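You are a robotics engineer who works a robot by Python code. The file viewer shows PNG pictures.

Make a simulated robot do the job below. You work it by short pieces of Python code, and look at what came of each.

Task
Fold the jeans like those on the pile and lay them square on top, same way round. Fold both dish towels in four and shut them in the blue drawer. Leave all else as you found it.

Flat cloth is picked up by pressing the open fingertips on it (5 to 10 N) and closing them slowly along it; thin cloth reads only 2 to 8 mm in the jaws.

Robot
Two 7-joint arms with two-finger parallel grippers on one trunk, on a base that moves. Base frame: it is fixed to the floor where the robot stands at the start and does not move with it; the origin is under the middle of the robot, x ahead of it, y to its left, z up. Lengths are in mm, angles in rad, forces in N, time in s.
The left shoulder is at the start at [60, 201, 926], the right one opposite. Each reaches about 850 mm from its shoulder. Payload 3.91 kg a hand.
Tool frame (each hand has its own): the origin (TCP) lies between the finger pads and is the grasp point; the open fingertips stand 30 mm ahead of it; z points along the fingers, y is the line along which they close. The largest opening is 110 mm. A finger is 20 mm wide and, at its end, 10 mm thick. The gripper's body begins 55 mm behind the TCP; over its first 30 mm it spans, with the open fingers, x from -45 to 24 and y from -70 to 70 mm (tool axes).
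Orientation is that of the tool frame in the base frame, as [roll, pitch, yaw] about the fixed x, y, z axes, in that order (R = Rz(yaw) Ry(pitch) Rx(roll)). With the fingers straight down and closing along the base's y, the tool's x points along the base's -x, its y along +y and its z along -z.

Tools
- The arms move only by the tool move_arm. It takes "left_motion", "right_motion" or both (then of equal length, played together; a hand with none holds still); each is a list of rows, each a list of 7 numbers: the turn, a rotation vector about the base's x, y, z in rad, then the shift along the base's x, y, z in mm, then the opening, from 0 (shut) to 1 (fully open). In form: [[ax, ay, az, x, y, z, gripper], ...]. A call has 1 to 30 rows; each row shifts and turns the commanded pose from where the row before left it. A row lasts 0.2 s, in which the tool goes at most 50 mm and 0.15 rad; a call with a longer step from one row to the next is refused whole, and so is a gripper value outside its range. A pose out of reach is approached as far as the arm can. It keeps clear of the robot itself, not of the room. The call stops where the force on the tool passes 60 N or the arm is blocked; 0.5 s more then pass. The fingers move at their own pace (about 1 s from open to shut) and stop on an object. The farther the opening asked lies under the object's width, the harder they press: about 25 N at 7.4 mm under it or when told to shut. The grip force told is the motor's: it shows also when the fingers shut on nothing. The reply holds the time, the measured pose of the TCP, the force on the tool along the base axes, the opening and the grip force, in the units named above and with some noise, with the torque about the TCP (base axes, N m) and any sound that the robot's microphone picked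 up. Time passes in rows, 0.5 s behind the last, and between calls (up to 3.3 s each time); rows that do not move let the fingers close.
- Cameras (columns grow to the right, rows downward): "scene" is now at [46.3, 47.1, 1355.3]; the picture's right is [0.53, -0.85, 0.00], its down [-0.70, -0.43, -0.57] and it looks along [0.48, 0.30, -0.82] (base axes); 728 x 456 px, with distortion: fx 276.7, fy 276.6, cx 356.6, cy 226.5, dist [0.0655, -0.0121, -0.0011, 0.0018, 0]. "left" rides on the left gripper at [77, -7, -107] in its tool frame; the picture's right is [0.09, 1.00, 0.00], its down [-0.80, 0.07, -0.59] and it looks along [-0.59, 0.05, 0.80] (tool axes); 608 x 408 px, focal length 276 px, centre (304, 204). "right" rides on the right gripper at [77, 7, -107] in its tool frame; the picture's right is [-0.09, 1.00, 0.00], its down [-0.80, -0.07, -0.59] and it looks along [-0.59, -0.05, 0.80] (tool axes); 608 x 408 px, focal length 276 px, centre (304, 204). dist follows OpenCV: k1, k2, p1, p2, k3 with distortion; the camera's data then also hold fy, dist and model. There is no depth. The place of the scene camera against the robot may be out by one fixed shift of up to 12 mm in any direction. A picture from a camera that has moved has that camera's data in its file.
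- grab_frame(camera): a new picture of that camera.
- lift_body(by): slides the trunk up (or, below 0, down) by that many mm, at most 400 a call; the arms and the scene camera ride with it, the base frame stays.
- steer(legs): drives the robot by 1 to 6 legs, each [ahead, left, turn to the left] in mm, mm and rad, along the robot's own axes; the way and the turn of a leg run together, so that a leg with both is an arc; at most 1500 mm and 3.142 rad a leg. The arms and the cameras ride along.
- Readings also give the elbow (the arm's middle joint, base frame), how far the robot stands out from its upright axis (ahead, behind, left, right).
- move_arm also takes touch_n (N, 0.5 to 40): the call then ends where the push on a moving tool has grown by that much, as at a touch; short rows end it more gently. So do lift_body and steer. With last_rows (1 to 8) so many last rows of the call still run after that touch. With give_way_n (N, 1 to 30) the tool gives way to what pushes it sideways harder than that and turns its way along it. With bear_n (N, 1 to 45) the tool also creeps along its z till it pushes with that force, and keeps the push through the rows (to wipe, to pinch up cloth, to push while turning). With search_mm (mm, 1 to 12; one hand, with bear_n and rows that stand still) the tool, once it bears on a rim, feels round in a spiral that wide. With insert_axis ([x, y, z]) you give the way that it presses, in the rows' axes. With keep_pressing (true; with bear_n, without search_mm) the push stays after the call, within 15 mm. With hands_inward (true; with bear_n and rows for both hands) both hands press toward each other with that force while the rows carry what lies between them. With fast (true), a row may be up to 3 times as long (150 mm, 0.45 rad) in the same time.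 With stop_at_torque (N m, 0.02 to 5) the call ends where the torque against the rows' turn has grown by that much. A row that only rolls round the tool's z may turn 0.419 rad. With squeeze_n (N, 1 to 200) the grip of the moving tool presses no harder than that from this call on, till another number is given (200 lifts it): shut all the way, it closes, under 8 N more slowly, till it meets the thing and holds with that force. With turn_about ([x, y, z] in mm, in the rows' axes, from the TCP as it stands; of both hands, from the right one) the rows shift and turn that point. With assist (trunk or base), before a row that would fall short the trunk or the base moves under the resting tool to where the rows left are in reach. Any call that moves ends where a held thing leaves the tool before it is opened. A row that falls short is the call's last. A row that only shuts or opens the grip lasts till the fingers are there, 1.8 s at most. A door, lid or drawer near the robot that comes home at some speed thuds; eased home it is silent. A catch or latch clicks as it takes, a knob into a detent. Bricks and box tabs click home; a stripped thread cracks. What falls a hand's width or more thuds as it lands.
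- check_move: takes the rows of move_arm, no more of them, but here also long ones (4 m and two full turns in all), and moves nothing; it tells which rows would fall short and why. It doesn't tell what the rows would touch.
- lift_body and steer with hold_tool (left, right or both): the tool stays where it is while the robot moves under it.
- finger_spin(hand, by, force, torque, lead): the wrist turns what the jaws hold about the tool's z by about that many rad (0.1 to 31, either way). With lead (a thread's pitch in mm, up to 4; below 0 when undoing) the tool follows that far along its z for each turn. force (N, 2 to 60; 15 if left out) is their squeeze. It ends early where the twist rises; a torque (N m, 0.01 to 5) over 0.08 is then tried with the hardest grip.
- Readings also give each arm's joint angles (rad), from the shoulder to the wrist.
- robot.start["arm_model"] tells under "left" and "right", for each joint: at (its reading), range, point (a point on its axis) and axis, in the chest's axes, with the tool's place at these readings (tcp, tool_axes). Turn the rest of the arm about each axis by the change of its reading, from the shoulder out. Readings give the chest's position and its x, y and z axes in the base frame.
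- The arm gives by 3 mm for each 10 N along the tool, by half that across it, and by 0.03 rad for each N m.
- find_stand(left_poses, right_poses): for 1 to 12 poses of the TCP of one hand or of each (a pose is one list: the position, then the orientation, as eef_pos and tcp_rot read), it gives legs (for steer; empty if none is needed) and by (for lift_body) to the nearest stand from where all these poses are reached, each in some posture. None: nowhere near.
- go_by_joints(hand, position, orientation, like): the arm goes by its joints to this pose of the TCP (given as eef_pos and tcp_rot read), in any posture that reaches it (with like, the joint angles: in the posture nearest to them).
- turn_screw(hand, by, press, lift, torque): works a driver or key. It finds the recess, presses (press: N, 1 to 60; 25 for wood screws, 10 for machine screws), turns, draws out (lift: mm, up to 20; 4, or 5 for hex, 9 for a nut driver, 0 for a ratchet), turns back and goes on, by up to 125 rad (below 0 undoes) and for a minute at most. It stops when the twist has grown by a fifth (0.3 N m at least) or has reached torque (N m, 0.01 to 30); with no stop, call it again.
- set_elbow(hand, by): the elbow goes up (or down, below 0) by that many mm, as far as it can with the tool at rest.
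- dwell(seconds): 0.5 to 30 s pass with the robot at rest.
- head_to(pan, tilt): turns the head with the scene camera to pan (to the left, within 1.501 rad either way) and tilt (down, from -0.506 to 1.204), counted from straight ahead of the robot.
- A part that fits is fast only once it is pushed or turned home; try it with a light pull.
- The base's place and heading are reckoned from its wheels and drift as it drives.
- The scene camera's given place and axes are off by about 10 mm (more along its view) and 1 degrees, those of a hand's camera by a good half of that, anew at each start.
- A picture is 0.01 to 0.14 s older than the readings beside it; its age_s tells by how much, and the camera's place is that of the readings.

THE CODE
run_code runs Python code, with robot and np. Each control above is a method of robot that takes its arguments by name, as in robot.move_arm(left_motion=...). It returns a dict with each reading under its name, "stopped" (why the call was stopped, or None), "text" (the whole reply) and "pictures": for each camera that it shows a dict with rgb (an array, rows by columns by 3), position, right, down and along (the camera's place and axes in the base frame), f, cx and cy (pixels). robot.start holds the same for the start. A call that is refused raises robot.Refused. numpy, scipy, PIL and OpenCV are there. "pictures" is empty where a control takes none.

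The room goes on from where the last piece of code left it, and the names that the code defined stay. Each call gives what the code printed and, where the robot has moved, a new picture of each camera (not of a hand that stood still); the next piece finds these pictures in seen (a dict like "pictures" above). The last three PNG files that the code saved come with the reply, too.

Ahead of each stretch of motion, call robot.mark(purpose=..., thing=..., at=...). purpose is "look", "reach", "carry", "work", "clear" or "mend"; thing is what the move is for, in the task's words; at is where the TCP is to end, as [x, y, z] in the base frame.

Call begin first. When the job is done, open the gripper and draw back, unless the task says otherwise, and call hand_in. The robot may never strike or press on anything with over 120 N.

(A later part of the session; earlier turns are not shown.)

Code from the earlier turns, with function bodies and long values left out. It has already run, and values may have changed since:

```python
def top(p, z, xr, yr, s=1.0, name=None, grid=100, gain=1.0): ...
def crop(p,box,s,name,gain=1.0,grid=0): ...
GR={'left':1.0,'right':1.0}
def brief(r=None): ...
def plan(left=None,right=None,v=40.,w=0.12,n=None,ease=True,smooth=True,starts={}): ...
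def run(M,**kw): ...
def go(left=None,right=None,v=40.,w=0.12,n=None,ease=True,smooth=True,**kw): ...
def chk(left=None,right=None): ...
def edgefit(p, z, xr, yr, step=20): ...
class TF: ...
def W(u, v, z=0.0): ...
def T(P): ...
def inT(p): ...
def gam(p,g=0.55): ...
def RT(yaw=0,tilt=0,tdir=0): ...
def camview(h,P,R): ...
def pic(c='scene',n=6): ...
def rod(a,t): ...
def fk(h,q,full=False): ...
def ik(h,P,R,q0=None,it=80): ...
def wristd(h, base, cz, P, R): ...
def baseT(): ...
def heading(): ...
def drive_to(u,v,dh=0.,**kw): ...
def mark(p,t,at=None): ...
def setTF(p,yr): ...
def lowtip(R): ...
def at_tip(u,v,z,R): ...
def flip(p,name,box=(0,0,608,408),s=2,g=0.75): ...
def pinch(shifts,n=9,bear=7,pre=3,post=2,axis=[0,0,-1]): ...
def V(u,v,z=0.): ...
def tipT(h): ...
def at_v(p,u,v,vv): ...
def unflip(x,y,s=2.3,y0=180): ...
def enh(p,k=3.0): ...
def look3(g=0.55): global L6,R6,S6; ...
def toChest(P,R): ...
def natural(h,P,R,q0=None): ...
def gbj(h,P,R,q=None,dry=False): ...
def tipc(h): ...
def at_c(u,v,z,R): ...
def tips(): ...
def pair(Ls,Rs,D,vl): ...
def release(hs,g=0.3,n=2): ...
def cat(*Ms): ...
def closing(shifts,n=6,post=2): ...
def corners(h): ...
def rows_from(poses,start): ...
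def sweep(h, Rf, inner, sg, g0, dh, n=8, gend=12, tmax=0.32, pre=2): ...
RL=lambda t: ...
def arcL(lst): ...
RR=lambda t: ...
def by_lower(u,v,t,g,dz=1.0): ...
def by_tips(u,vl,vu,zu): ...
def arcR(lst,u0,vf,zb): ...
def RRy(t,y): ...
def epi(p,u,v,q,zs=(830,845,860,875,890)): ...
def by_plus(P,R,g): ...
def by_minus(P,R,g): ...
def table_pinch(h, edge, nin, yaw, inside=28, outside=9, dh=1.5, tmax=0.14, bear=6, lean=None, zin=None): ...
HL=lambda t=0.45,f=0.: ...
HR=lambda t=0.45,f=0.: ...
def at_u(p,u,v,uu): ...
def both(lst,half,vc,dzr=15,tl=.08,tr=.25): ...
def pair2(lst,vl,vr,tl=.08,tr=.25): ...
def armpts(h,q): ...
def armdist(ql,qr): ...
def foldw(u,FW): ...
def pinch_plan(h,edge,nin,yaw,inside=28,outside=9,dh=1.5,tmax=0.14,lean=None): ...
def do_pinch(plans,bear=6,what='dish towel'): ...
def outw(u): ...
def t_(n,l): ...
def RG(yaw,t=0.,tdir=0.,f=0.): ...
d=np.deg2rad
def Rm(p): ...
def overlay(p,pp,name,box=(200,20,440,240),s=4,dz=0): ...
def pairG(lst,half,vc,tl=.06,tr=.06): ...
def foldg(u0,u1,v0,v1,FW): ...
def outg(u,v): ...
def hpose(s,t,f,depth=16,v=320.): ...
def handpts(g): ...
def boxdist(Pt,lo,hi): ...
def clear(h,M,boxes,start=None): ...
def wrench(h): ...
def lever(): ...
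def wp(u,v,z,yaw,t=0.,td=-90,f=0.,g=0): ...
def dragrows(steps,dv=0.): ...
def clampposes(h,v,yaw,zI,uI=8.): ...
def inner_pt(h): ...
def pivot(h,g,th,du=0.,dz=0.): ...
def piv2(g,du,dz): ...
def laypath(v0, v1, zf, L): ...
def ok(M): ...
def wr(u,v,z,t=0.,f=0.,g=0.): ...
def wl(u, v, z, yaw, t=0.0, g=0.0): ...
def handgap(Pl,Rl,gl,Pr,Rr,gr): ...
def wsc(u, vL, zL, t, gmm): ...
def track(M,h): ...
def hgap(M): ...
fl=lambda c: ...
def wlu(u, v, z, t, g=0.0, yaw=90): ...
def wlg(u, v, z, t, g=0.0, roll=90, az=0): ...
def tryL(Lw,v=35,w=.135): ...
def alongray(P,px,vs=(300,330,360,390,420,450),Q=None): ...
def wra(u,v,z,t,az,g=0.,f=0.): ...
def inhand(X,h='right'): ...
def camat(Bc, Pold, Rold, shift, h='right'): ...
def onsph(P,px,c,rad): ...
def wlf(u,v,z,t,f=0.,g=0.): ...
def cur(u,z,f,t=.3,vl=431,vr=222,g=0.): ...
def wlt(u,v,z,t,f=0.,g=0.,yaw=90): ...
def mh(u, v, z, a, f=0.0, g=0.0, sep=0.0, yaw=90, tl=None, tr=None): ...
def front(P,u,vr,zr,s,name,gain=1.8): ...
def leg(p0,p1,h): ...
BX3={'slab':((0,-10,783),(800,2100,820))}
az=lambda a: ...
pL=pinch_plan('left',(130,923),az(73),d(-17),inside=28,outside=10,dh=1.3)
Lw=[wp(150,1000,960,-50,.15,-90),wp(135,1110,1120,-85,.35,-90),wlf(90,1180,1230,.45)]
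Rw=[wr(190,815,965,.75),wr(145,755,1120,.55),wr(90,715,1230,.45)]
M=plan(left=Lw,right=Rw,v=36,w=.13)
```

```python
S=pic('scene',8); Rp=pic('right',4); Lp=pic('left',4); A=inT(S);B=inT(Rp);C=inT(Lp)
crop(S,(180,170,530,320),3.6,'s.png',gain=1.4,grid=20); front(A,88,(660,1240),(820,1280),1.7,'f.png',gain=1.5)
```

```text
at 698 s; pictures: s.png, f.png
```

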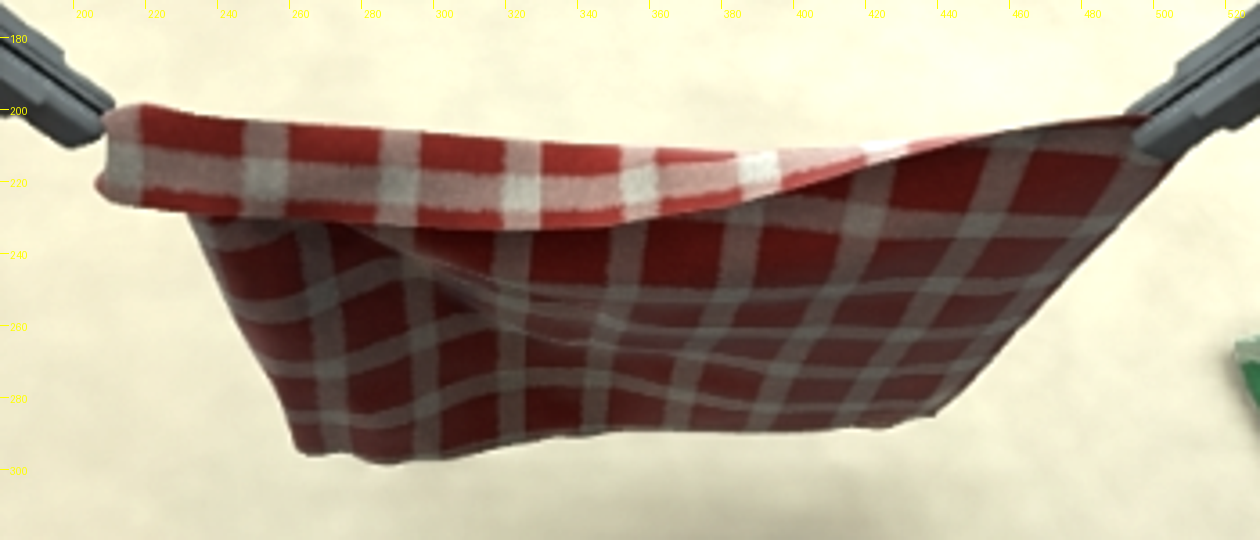

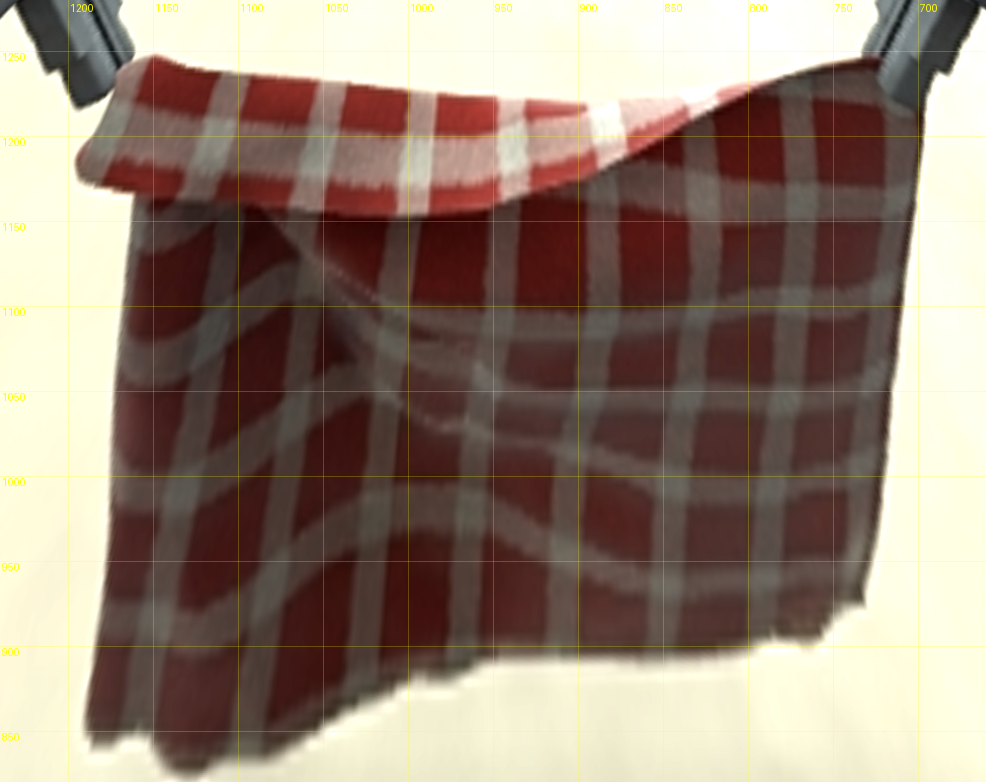

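```python
def two(u,z,f=0.,du=0.,dz=0.,t=.45,vl=1186,vr=708,g=0.): return wlf(u+du,vl,z+dz,t,f,g),wr(u,vr,z,t,f,g)
way=[two(84,1195,0,0,-12),two(92,1166,0,0,-17),two(132,1130,-.1,0,-17),two(200,1062,-.1,0,-17),two(262,998,0,0,-17)]
M=plan(left=[w[0] for w in way],right=[w[1] for w in way],v=26,w=.1); print(len(M['left_motion']))
if ok(M):
    mark('work','red dish towel',way[-1][1][0]); run(M); brief(); tips()
    S=pic('scene',6); A=inT(S); top(inT(gam(S,.8)),821,(20,330),(660,1240),2,'s.png',50)
```

```text
15
every row is in reach
t 701.4 stopped: None | base [225.0, 976.2, -0.042] chest z 1144.3
  left [742.9, 1205.6, 1007.1] [-3.14, 0.447, 1.527] F [-0.8, -0.8, -0.9] gap 1.8 g 19.8 elb [483.0, 1366.0, 1348.0]
  right [720.0, 702.4, 1024.9] [3.138, 0.445, -1.621] F [0.0, 0.4, 0.5] gap 1.9 g 25.2 elb [519.0, 792.0, 1378.0]
  >> left joints allow a turn about the tool's z of [1.92, -5.411]
  >> right joints allow a turn about the tool's z of [2.443, -4.014]
left tip [ 262.3 1185.8  980. ] gap 1.8 g 19.8 F [-0.8, -0.8, -0.9]
right tip [262.3 708.  997.8] gap 1.9 g 25.2 F [0.0, 0.4, 0.5]
at 702 s; pictures: scene, right, left, s.png
```

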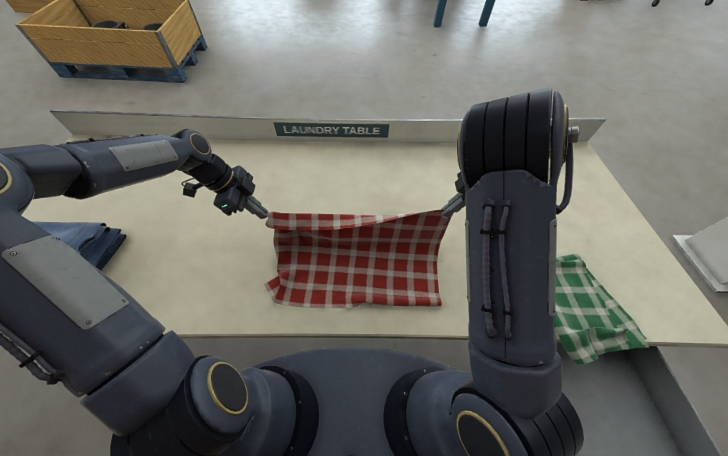

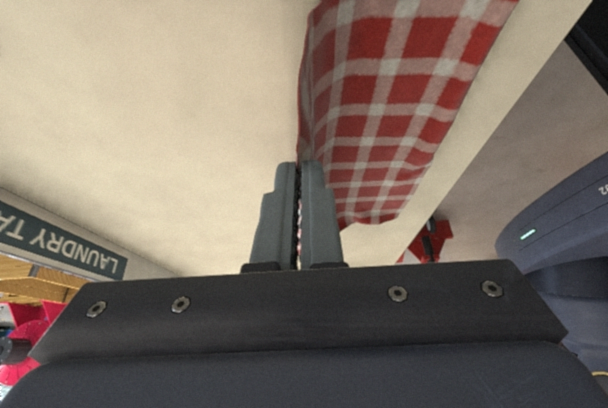

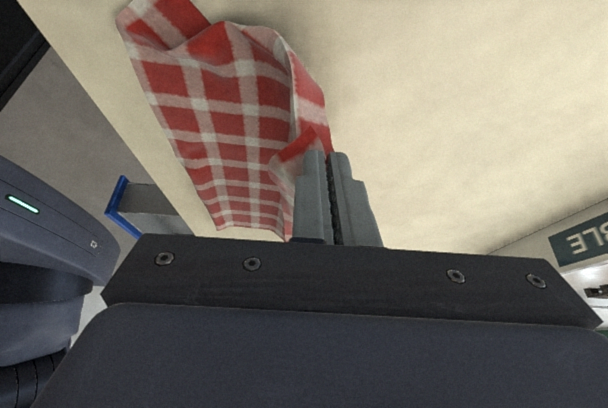

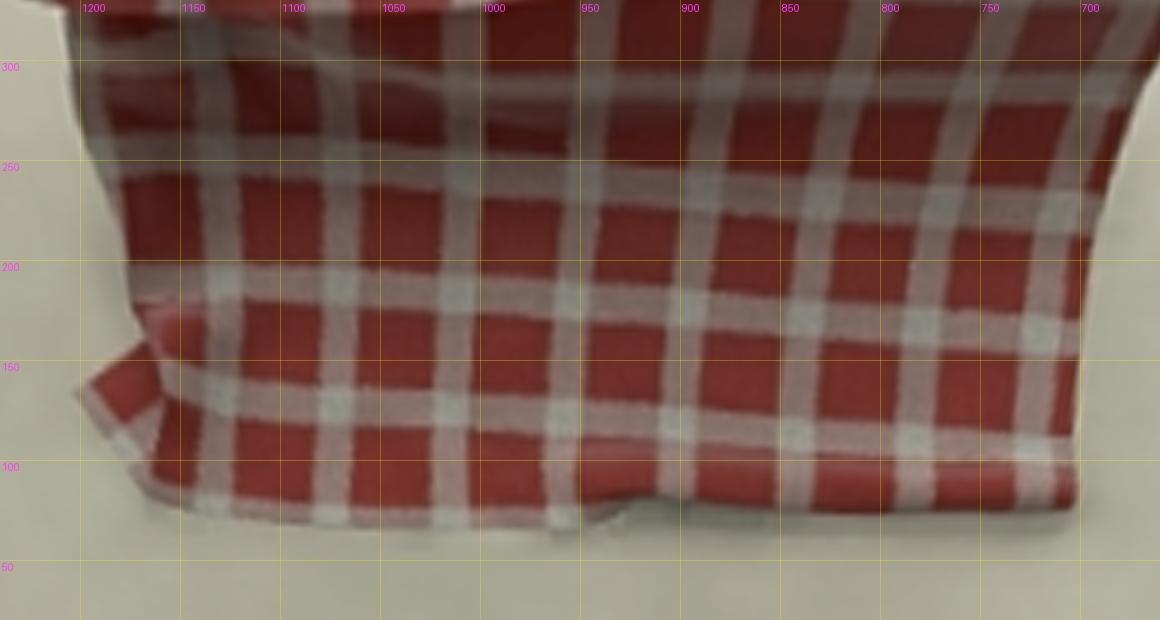

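```python
k=dict(vl=1188,vr=706)
way=[two(170,1110,0,0,-17,.25,**k),two(50,1205,-.1,0,-17,.08,**k),two(-18,1190,-.25,0,-17,.05,**k),two(-22,1122,-.25,0,-17,.05,**k)]
rest=[two(40,1120,-.2,0,-17,.05,**k),two(110,1118,-.15,0,-17,.05,**k),two(185,1062,-.1,0,-17,.05,**k),two(250,998,0,0,-17,.05,**k)]
chk(left=[w[0] for w in way+rest],right=[w[1] for w in way+rest])
M=plan(left=[w[0] for w in way],right=[w[1] for w in way],v=30,w=.1); print(len(M['left_motion']))
if ok(M):
    mark('mend','red dish towel',way[-1][1][0]); run(M); brief(); tips()
```

```text
every row is in reach
17
every row is in reach
t 705.6 stopped: None | base [225.0, 976.2, -0.042] chest z 1144.3
  left [466.2, 1209.3, 1134.3] [-2.889, 0.052, 1.538] F [-1.0, -1.3, -0.7] gap 1.8 g 19.3 elb [238.0, 1260.0, 1467.0]
  right [443.1, 724.9, 1151.6] [2.901, 0.051, -1.632] F [-0.1, 0.8, 0.3] gap 1.9 g 24.9 elb [306.0, 950.0, 1430.0]
  >> left joints allow a turn about the tool's z of [1.571, -4.363]
  >> right joints allow a turn about the tool's z of [3.142, -3.84]
left tip [ -21.7 1188.3 1105.3] gap 1.8 g 19.3 F [-1.0, -1.3, -0.7]
right tip [ -22.4  706.5 1122.5] gap 1.9 g 24.9 F [-0.1, 0.8, 0.3]
at 706 s; pictures: scene, right, left
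```

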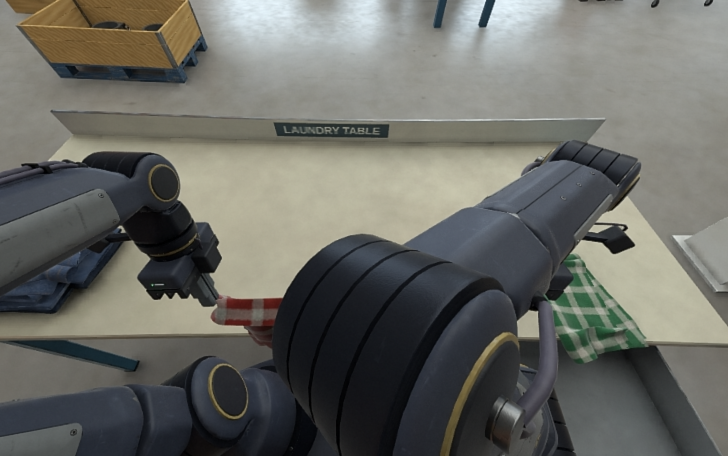

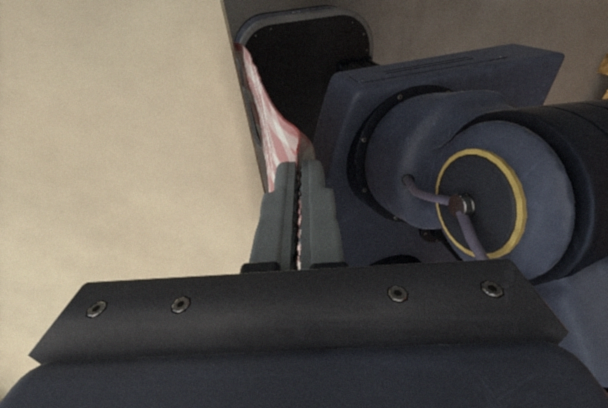

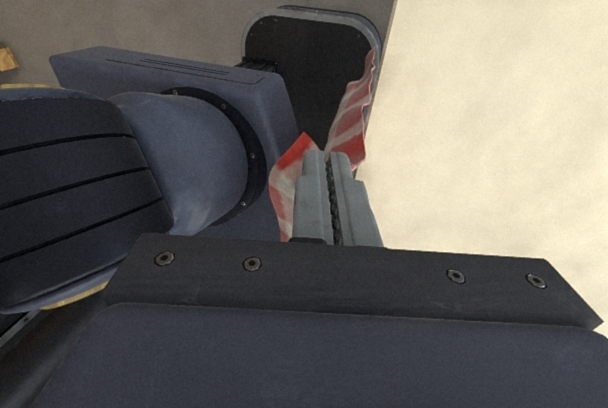

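```python
k=dict(vl=1188,vr=706)
rest=[two(45,1121,-.2,0,-17,.05,**k),two(130,1118,-.15,0,-17,.05,**k),two(200,1062,-.1,0,-17,.05,**k),two(258,1000,0,0,-17,.05,**k)]
M=plan(left=[w[0] for w in rest],right=[w[1] for w in rest],v=26,w=.1); print(len(M['left_motion']))
if ok(M):
    mark('work','red dish towel',rest[-1][1][0]); run(M); brief(); tips()
    S=pic('scene',6); A=inT(S); top(inT(gam(S,.8)),821,(0,330),(660,1240),2,'s.png',50)
    Rp=pic('right',4); Lp=pic('left',4); top(inT(gam(Rp,.8)),821,(0,330),(660,1240),2,'r.png',50); top(inT(gam(Lp,.8)),821,(0,330),(660,1240),2,'l.png',50)
```

```text
15
every row is in reach
t 712.2 stopped: None | base [225.0, 976.2, -0.042] chest z 1144.3
  left [738.1, 1196.9, 1013.2] [-3.138, 0.052, 1.525] F [-0.7, -1.4, -0.7] gap 1.8 g 19.1 elb [492.0, 1329.0, 1370.0]
  right [717.1, 711.5, 1029.9] [3.131, 0.047, -1.616] F [0.1, 0.7, 0.3] gap 1.9 g 24.9 elb [506.0, 897.0, 1358.0]
  >> left joints allow a turn about the tool's z of [2.094, -5.411]
  >> right joints allow a turn about the tool's z of [2.269, -4.189]
left tip [ 257.8 1188.3  983.2] gap 1.8 g 19.1 F [-0.7, -1.4, -0.7]
right tip [258.7 705.4 999.9] gap 1.9 g 24.9 F [0.1, 0.7, 0.3]
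at 712 s; pictures: scene, right, left, s.png, r.png, l.png
```

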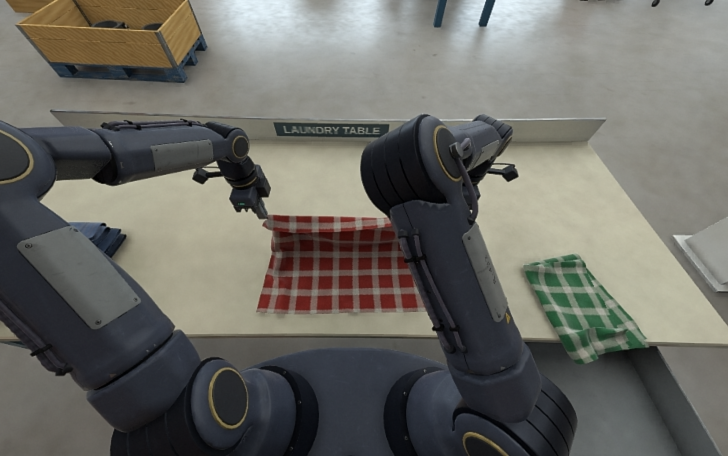

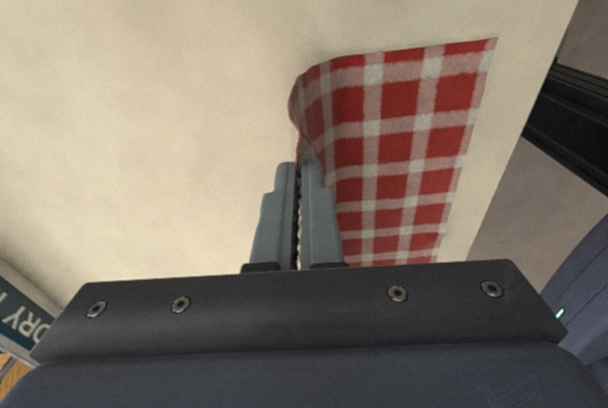

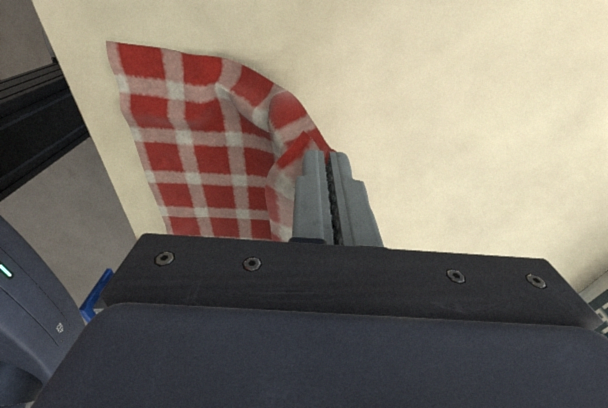

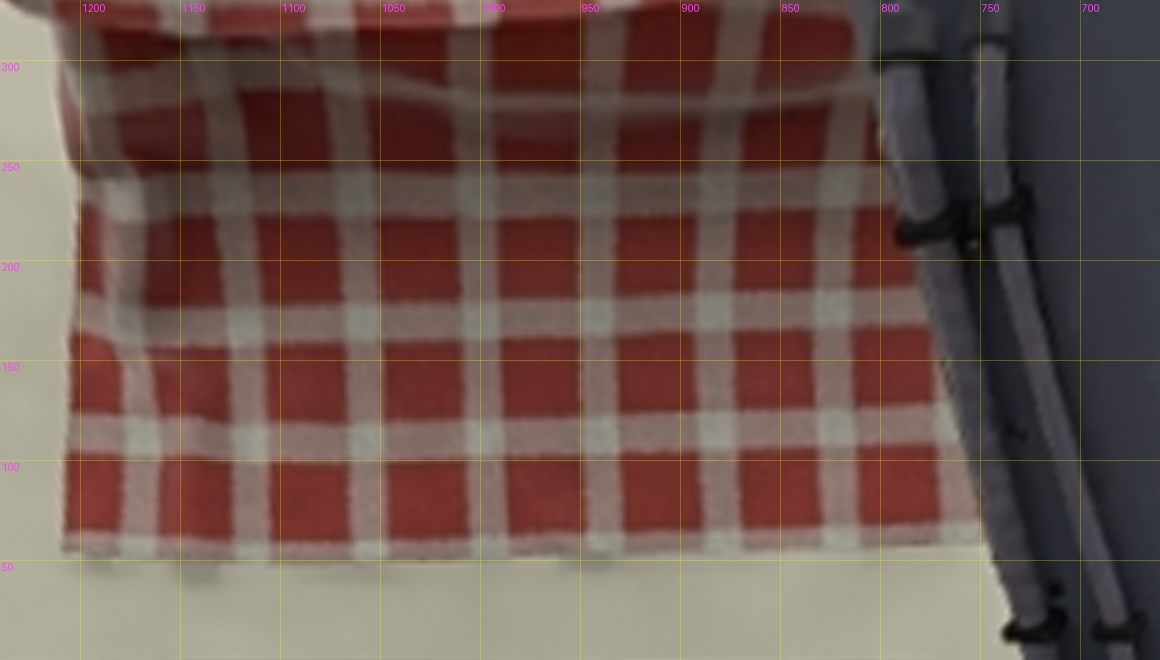

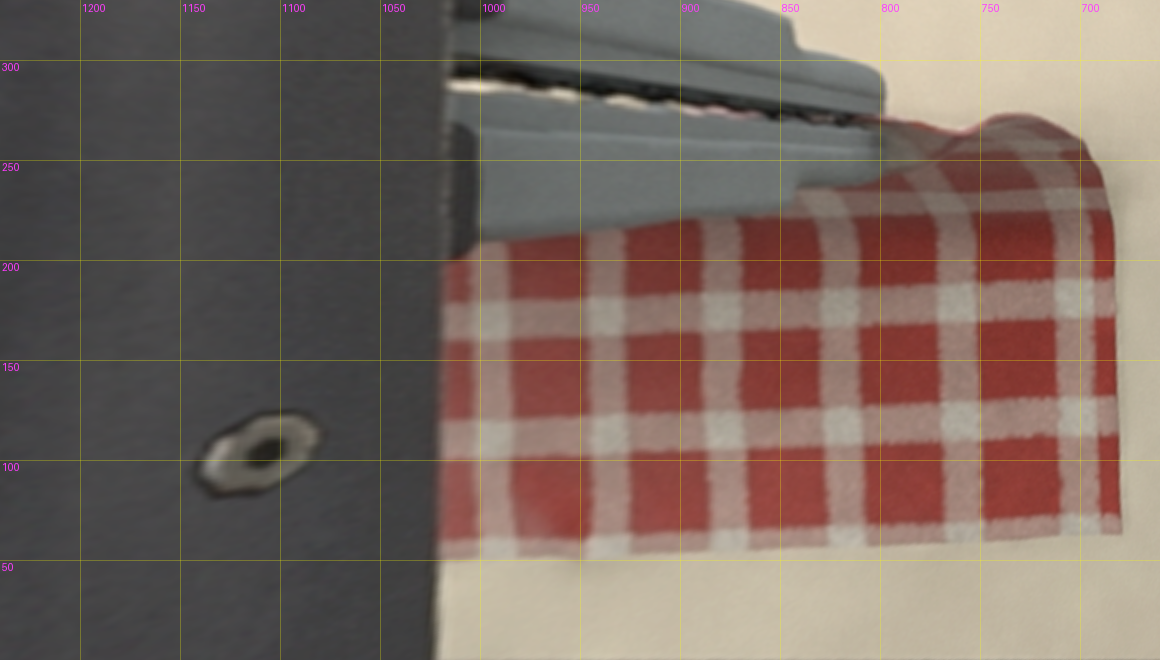

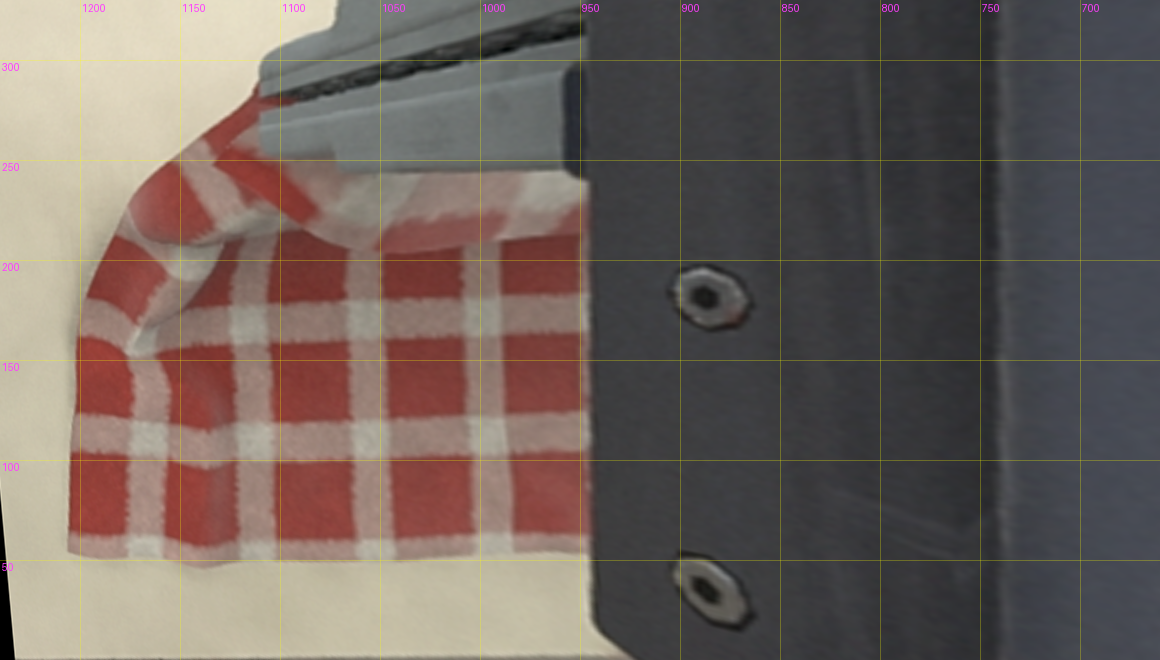

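```python
k=dict(vl=1187,vr=702)
Rw=[wr(222,703,974,.05,.05),wr(174,702,953,.05,.15),wr(131,701,918,.05,.25),wr(103,701,876,.05,.3),wr(91,701,838,.05,.3)]
Lw=[wlf(222,1188,957,.05,0),wlf(177,1187,938,.05,0),wlf(137,1187,908,.05,0),wlf(110,1186,872,.05,0),wlf(99,1186,840,.05,0)]
M=plan(left=Lw,right=Rw,v=22,w=.1); print(len(M['left_motion']))
if ok(M):
    mark('work','red dish towel',Rw[-1][0]); run(M); brief(); tips()
    S=pic('scene',6); A=inT(S); top(inT(gam(S,.8)),823,(0,330),(660,1240),2,'s.png',50)
    Rp=pic('right',4); Lp=pic('left',4)
```

```text
14
every row is in reach
t 715.5 stopped: None | base [225.0, 976.2, -0.042] chest z 1144.6
  left [578.0, 1201.2, 870.2] [3.138, 0.045, 1.525] F [-0.6, -1.2, -0.5] gap 1.8 g 19.3 elb [509.0, 1321.0, 1360.0]
  right [539.4, 714.5, 867.4] [-2.836, 0.047, -1.599] F [-0.1, -0.1, 0.2] gap 1.9 g 24.7 elb [547.0, 854.0, 1329.0]
  >> left joints allow a turn about the tool's z of [2.443, -5.934]
  >> right joints allow a turn about the tool's z of [6.283, -2.967]
left tip [  97.9 1185.5  840.2] gap 1.8 g 19.3 F [-0.6, -1.2, -0.5]
right tip [ 90.4 700.4 838.8] gap 1.9 g 24.7 F [-0.1, -0.1, 0.2]
at 715 s; pictures: scene, right, left, s.png
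```

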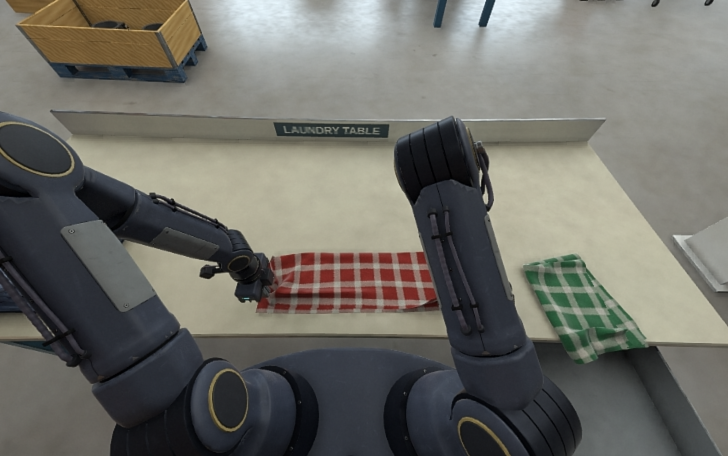

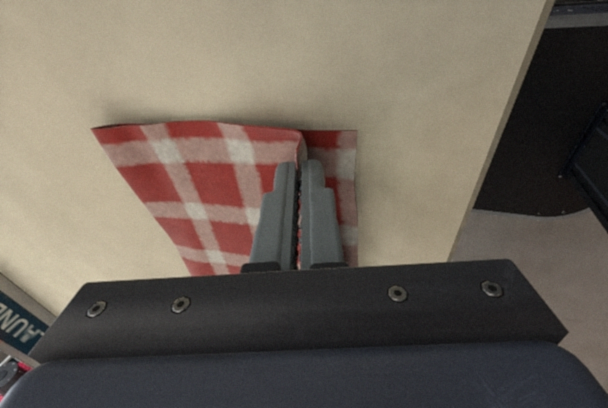

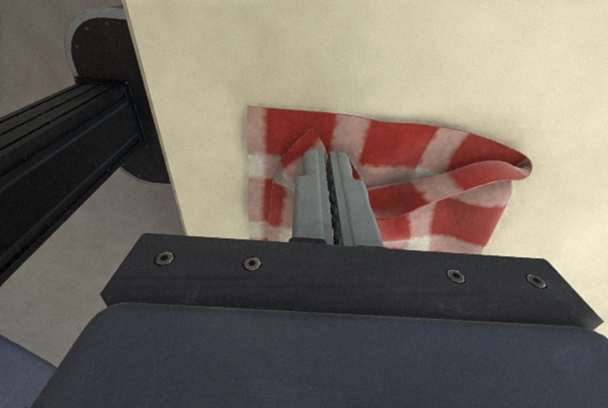

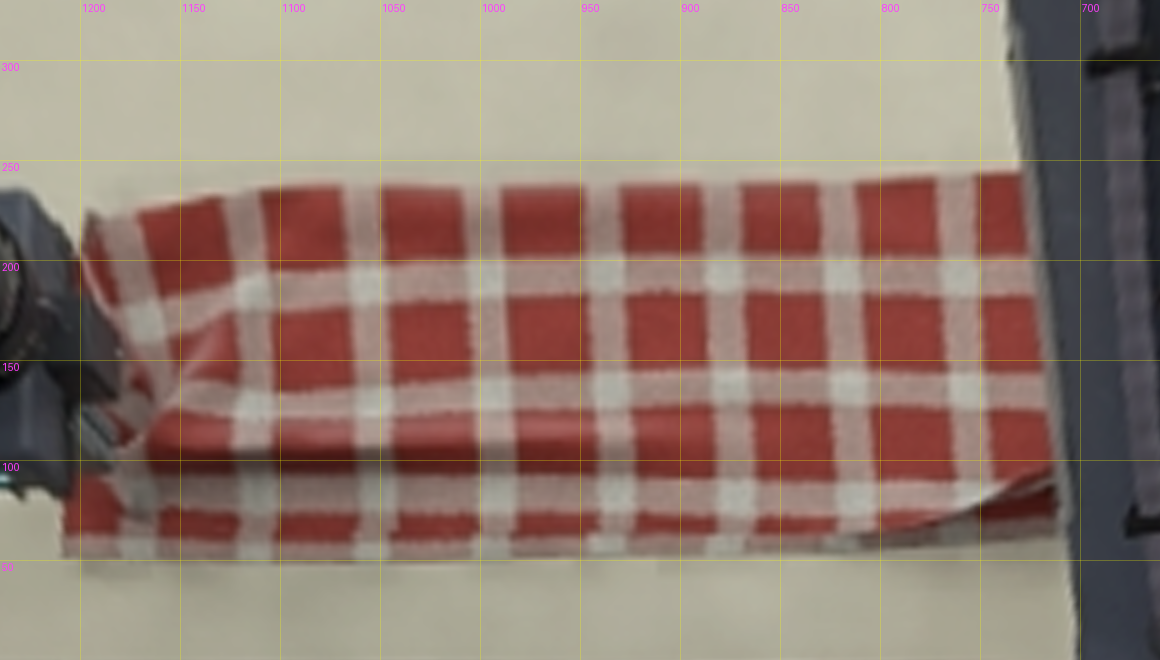

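```python
M=plan(left=[wlf(92,1187,833,.05,0)],right=[wr(86,701,833,.05,.3)],n=2)
rel=release(('left','right'),.3,2); GR['left']=GR['right']=0.
sL=track(M,'left')[-1]; sR=track(M,'right')[-1]
M3=plan(left=[wlf(88,1189,865,.05,0,.3),wp(75,1200,915,-60,0,-90,0,.33)],right=[wr(78,701,865,.05,.25,.3),wp(110,740,920,110,0,90,0,.33)],v=25,starts={'left':(sL[0],sL[1],.3),'right':(sR[0],sR[1],.3)})
if ok(cat(M,rel,M3)):
    mark('work','red dish towel',wr(86,701,833,.05,.3)[0]); run(cat(M,rel)); mark('clear','red dish towel',W(110,740,950)); run(M3); brief()
    S=pic('scene',6); Rp=pic('right',4); Lp=pic('left',6); top(inT(gam(S,.8)),823,(0,330),(660,1240),2,'s.png',50); top(inT(gam(Lp,.8)),823,(20,280),(1050,1260),4,'l.png',20)
for zz in (900,822):
    chk(left=[wp(72,1190,zz,0,0,-90,.06)],right=[wp(200,950,930,150,0,90),wp(218,1175,zz,180,0,-90,-.06)])
```

```text
every row is in reach
t 719.0 stopped: None | base [225.0, 976.2, -0.042] chest z 1144.5
  left [556.2, 1215.5, 945.3] [3.137, 0.0, 2.047] F [-0.7, -1.1, -0.9] gap 35.8 g 0.0 elb [430.0, 1315.0, 1420.0]
  right [570.4, 754.0, 950.4] [3.138, 0.002, -1.265] F [0.0, 0.1, 0.2] gap 35.8 g 0.1 elb [451.0, 912.0, 1398.0]
  >> left joints allow a turn about the tool's z of [2.793, -5.236]
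  >> right joints allow a turn about the tool's z of [2.967, -3.84]
Traceback (most recent call last):
  File "code289", line 9, in <module>
    chk(left=[wp(72,1190,zz,0,0,-90,.06)],right=[wp(200,950,930,150,0,90),wp(218,1175,zz,180,0,-90,-.06)])
    ~~~^^^^^^^^^^^^^^^^^^^^^^^^^^^^^^^^^^^^^^^^^^^^^^^^^^^^^^^^^^^^^^^^^^^^^^^^^^^^^^^^^^^^^^^^^^^^^^^^^^^
  File "code5", line 79, in chk
    r=robot.check_move(**M); print(r['text'] if isinstance(r,dict) else r)
Refused: give rows for one hand, or as many for the one as for the other
at 719 s; pictures: scene, right, left, s.png, l.png
```

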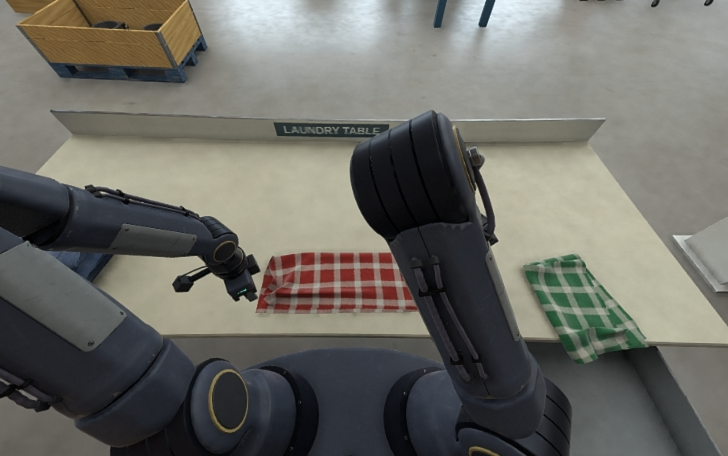

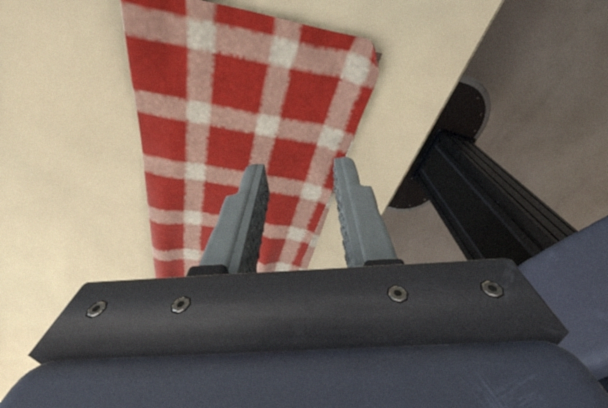

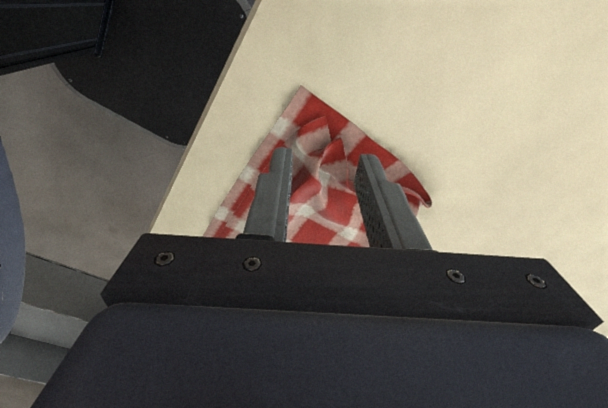

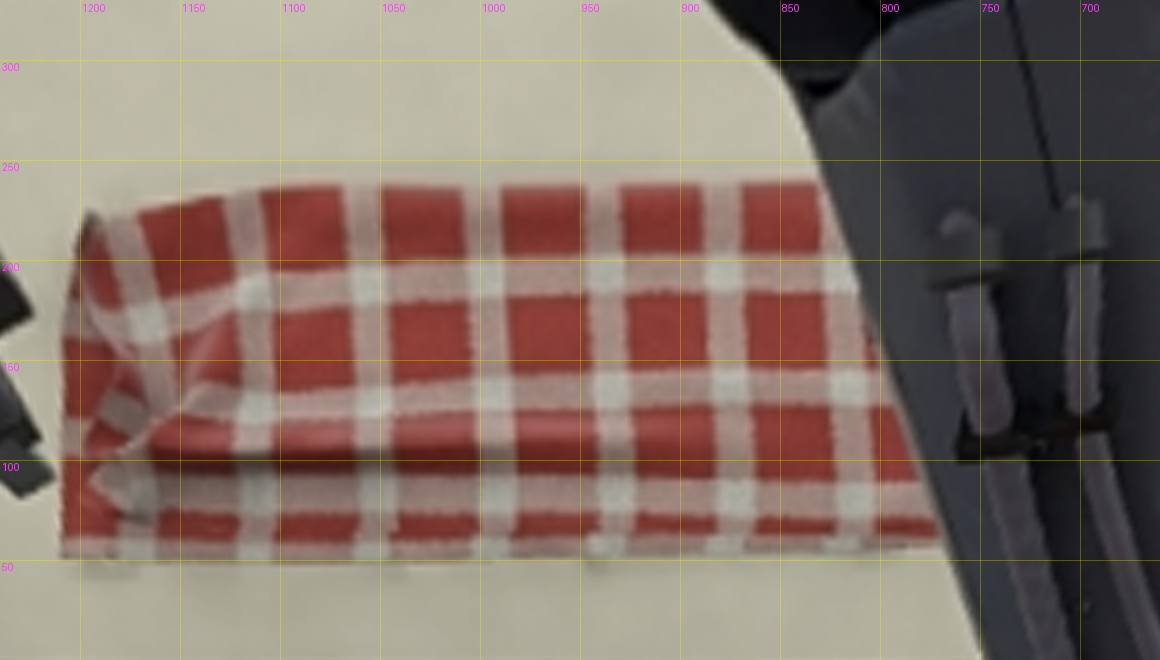

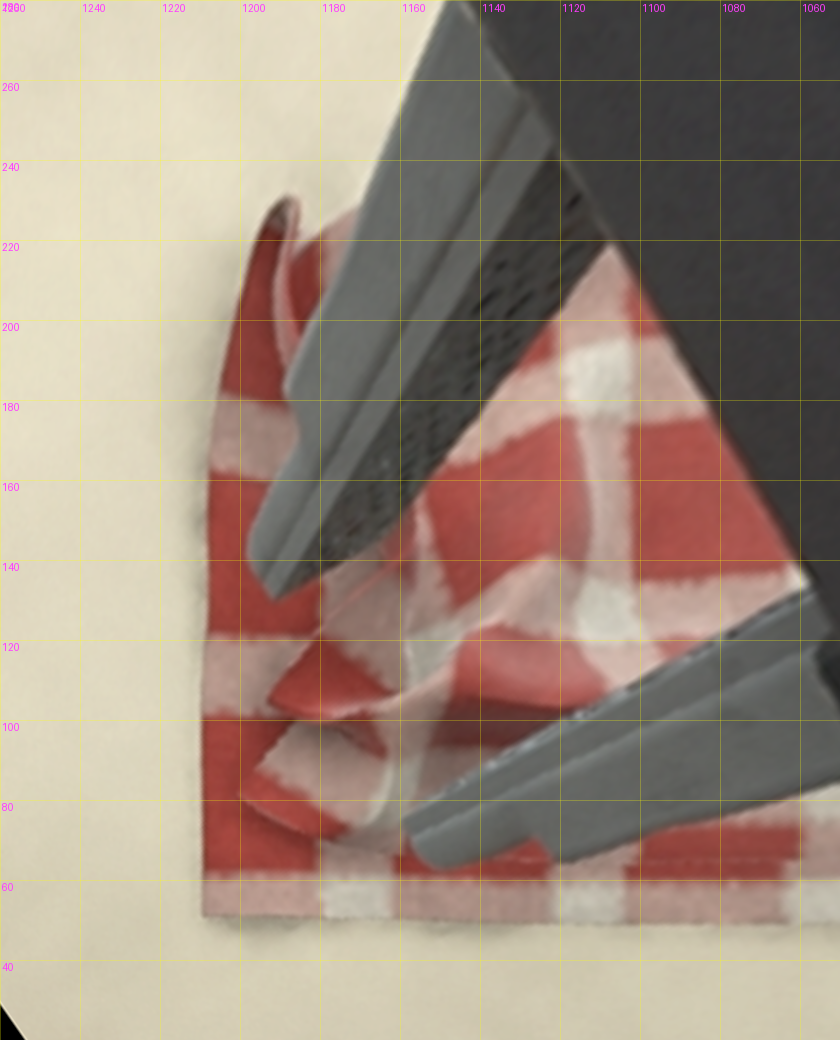

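```python
S=pic('scene',12); Lp=pic('left',10); A=inT(S); C=inT(Lp)
crop(Lp,(250,70,450,240),5,'l.png',grid=10); crop(S,(245,245,325,320),12,'s.png',gain=1.2,grid=10)
top(inT(gam(Rp,.8)),823,(20,280),(650,900),3.5,'r.png',20)
```

```text
at 719 s; pictures: l.png, s.png, r.png
```

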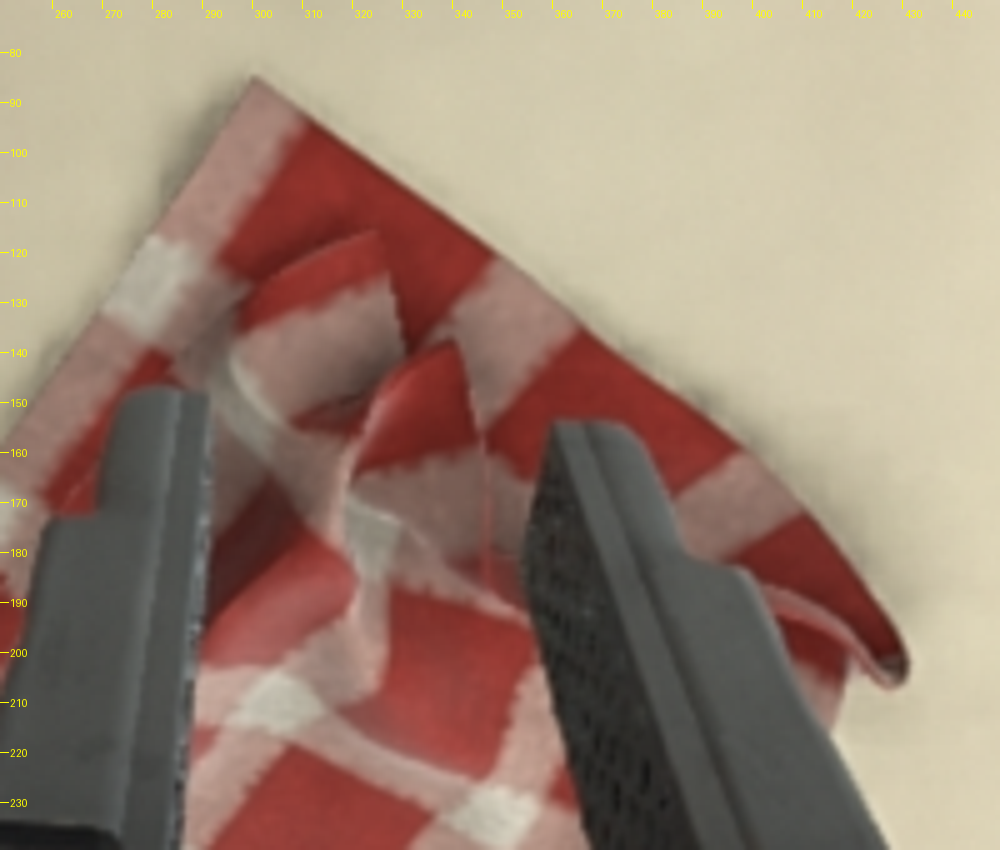

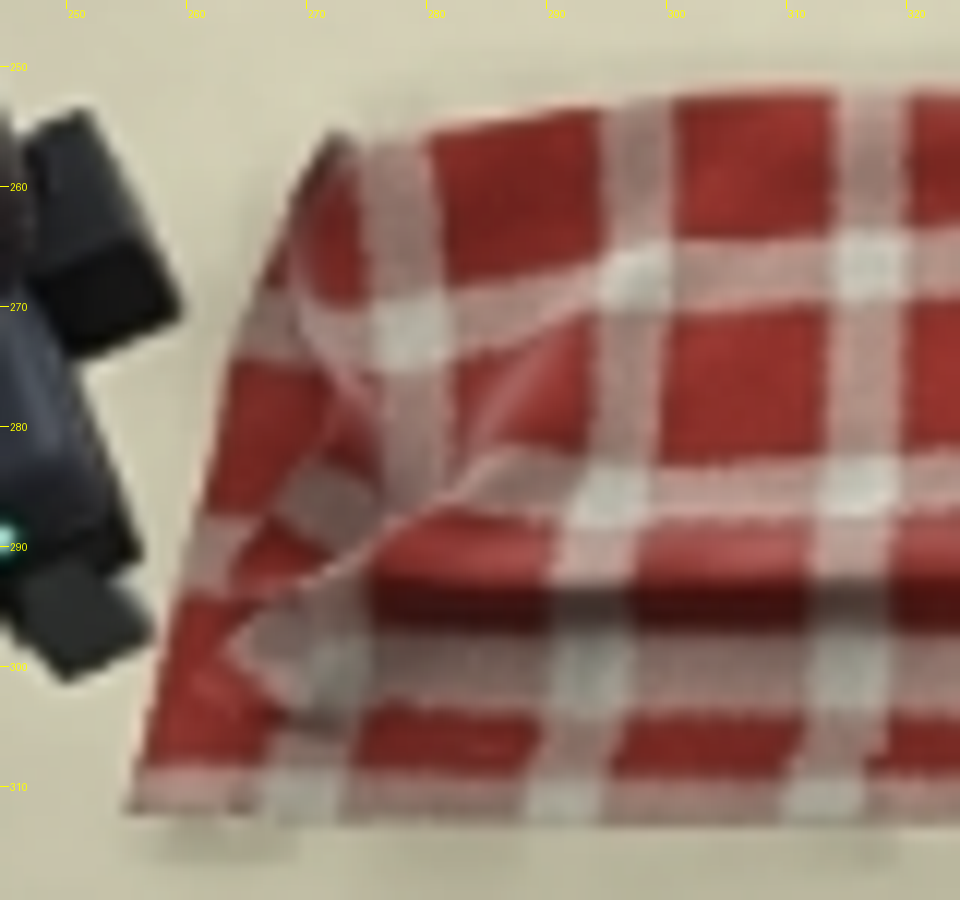

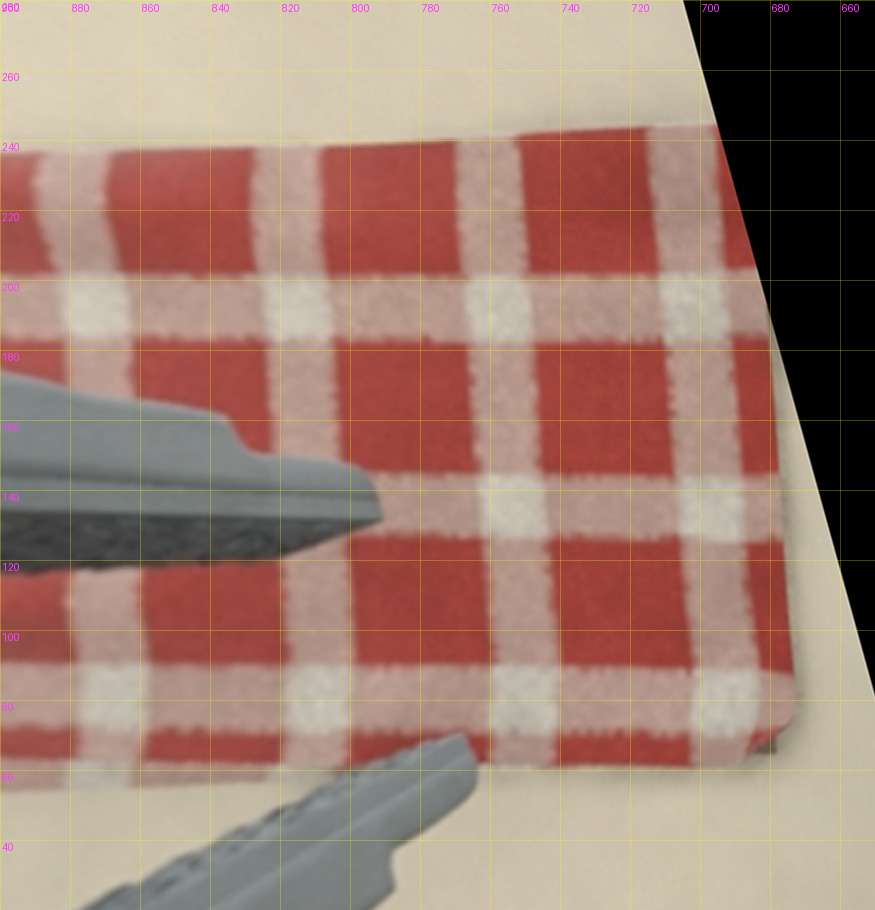

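```python
t_('corner',[(C,324.5,116),(A,263.5,299.5)]); t_('S',[(C,340,137.5),(A,264,293)])
pL=pinch_plan('left',(83,1197),az(-90),d(0),inside=24,outside=8,dh=0.3)
M=plan(left=[(pL['P']+[0,0,30],pL['R'],pL['g']),(pL['P']+[0,0,4],pL['R'],pL['g'])],v=22,w=.135)
if ok(M):
    mark('mend','red dish towel',pL['P']); run(M)
    run({'left_motion':pL['rows']()},bear_n=3,insert_axis=[0,0,-1]); tips()
    tp=tipc('left'); go(left=[wp(tp[0]-10,tp[1]+6,tp[2]+22,0,0,-90,0,0),wp(tp[0]-28,tp[1]+16,tp[2]+24,0,0,-90,0,0)],v=12); tips()
    S=pic('scene',8); Lp=pic('left',6); A=inT(S); C=inT(Lp)
    crop(Lp,(150,20,480,260),3,'l.png',grid=20); crop(S,(235,235,365,325),8,'s.png',gain=1.2,grid=10)
```

```text
corner (array([  86.9, 1197.7,  813.7]), [2.651788362049371, 2.651788362049436])
S (array([ 102.6, 1194.8,  828.9]), [0.010096771542968971, 0.010096771543009609])
every row is in reach
left tip [  82.9 1174.7  822.4] gap 3.8 g 2.8 F [-0.6, -0.1, 2.7]
right tip [110.2 739.6 920.1] gap 35.8 g 0.1 F [-0.2, 0.4, 0.3]
left tip [  54.9 1190.6  845.5] gap 2.1 g 25.4 F [-0.8, -1.3, -0.9]
right tip [110.2 739.6 920.1] gap 35.8 g 0.0 F [0.1, 0.4, 0.2]
at 725 s; pictures: scene, left, l.png, s.png
```

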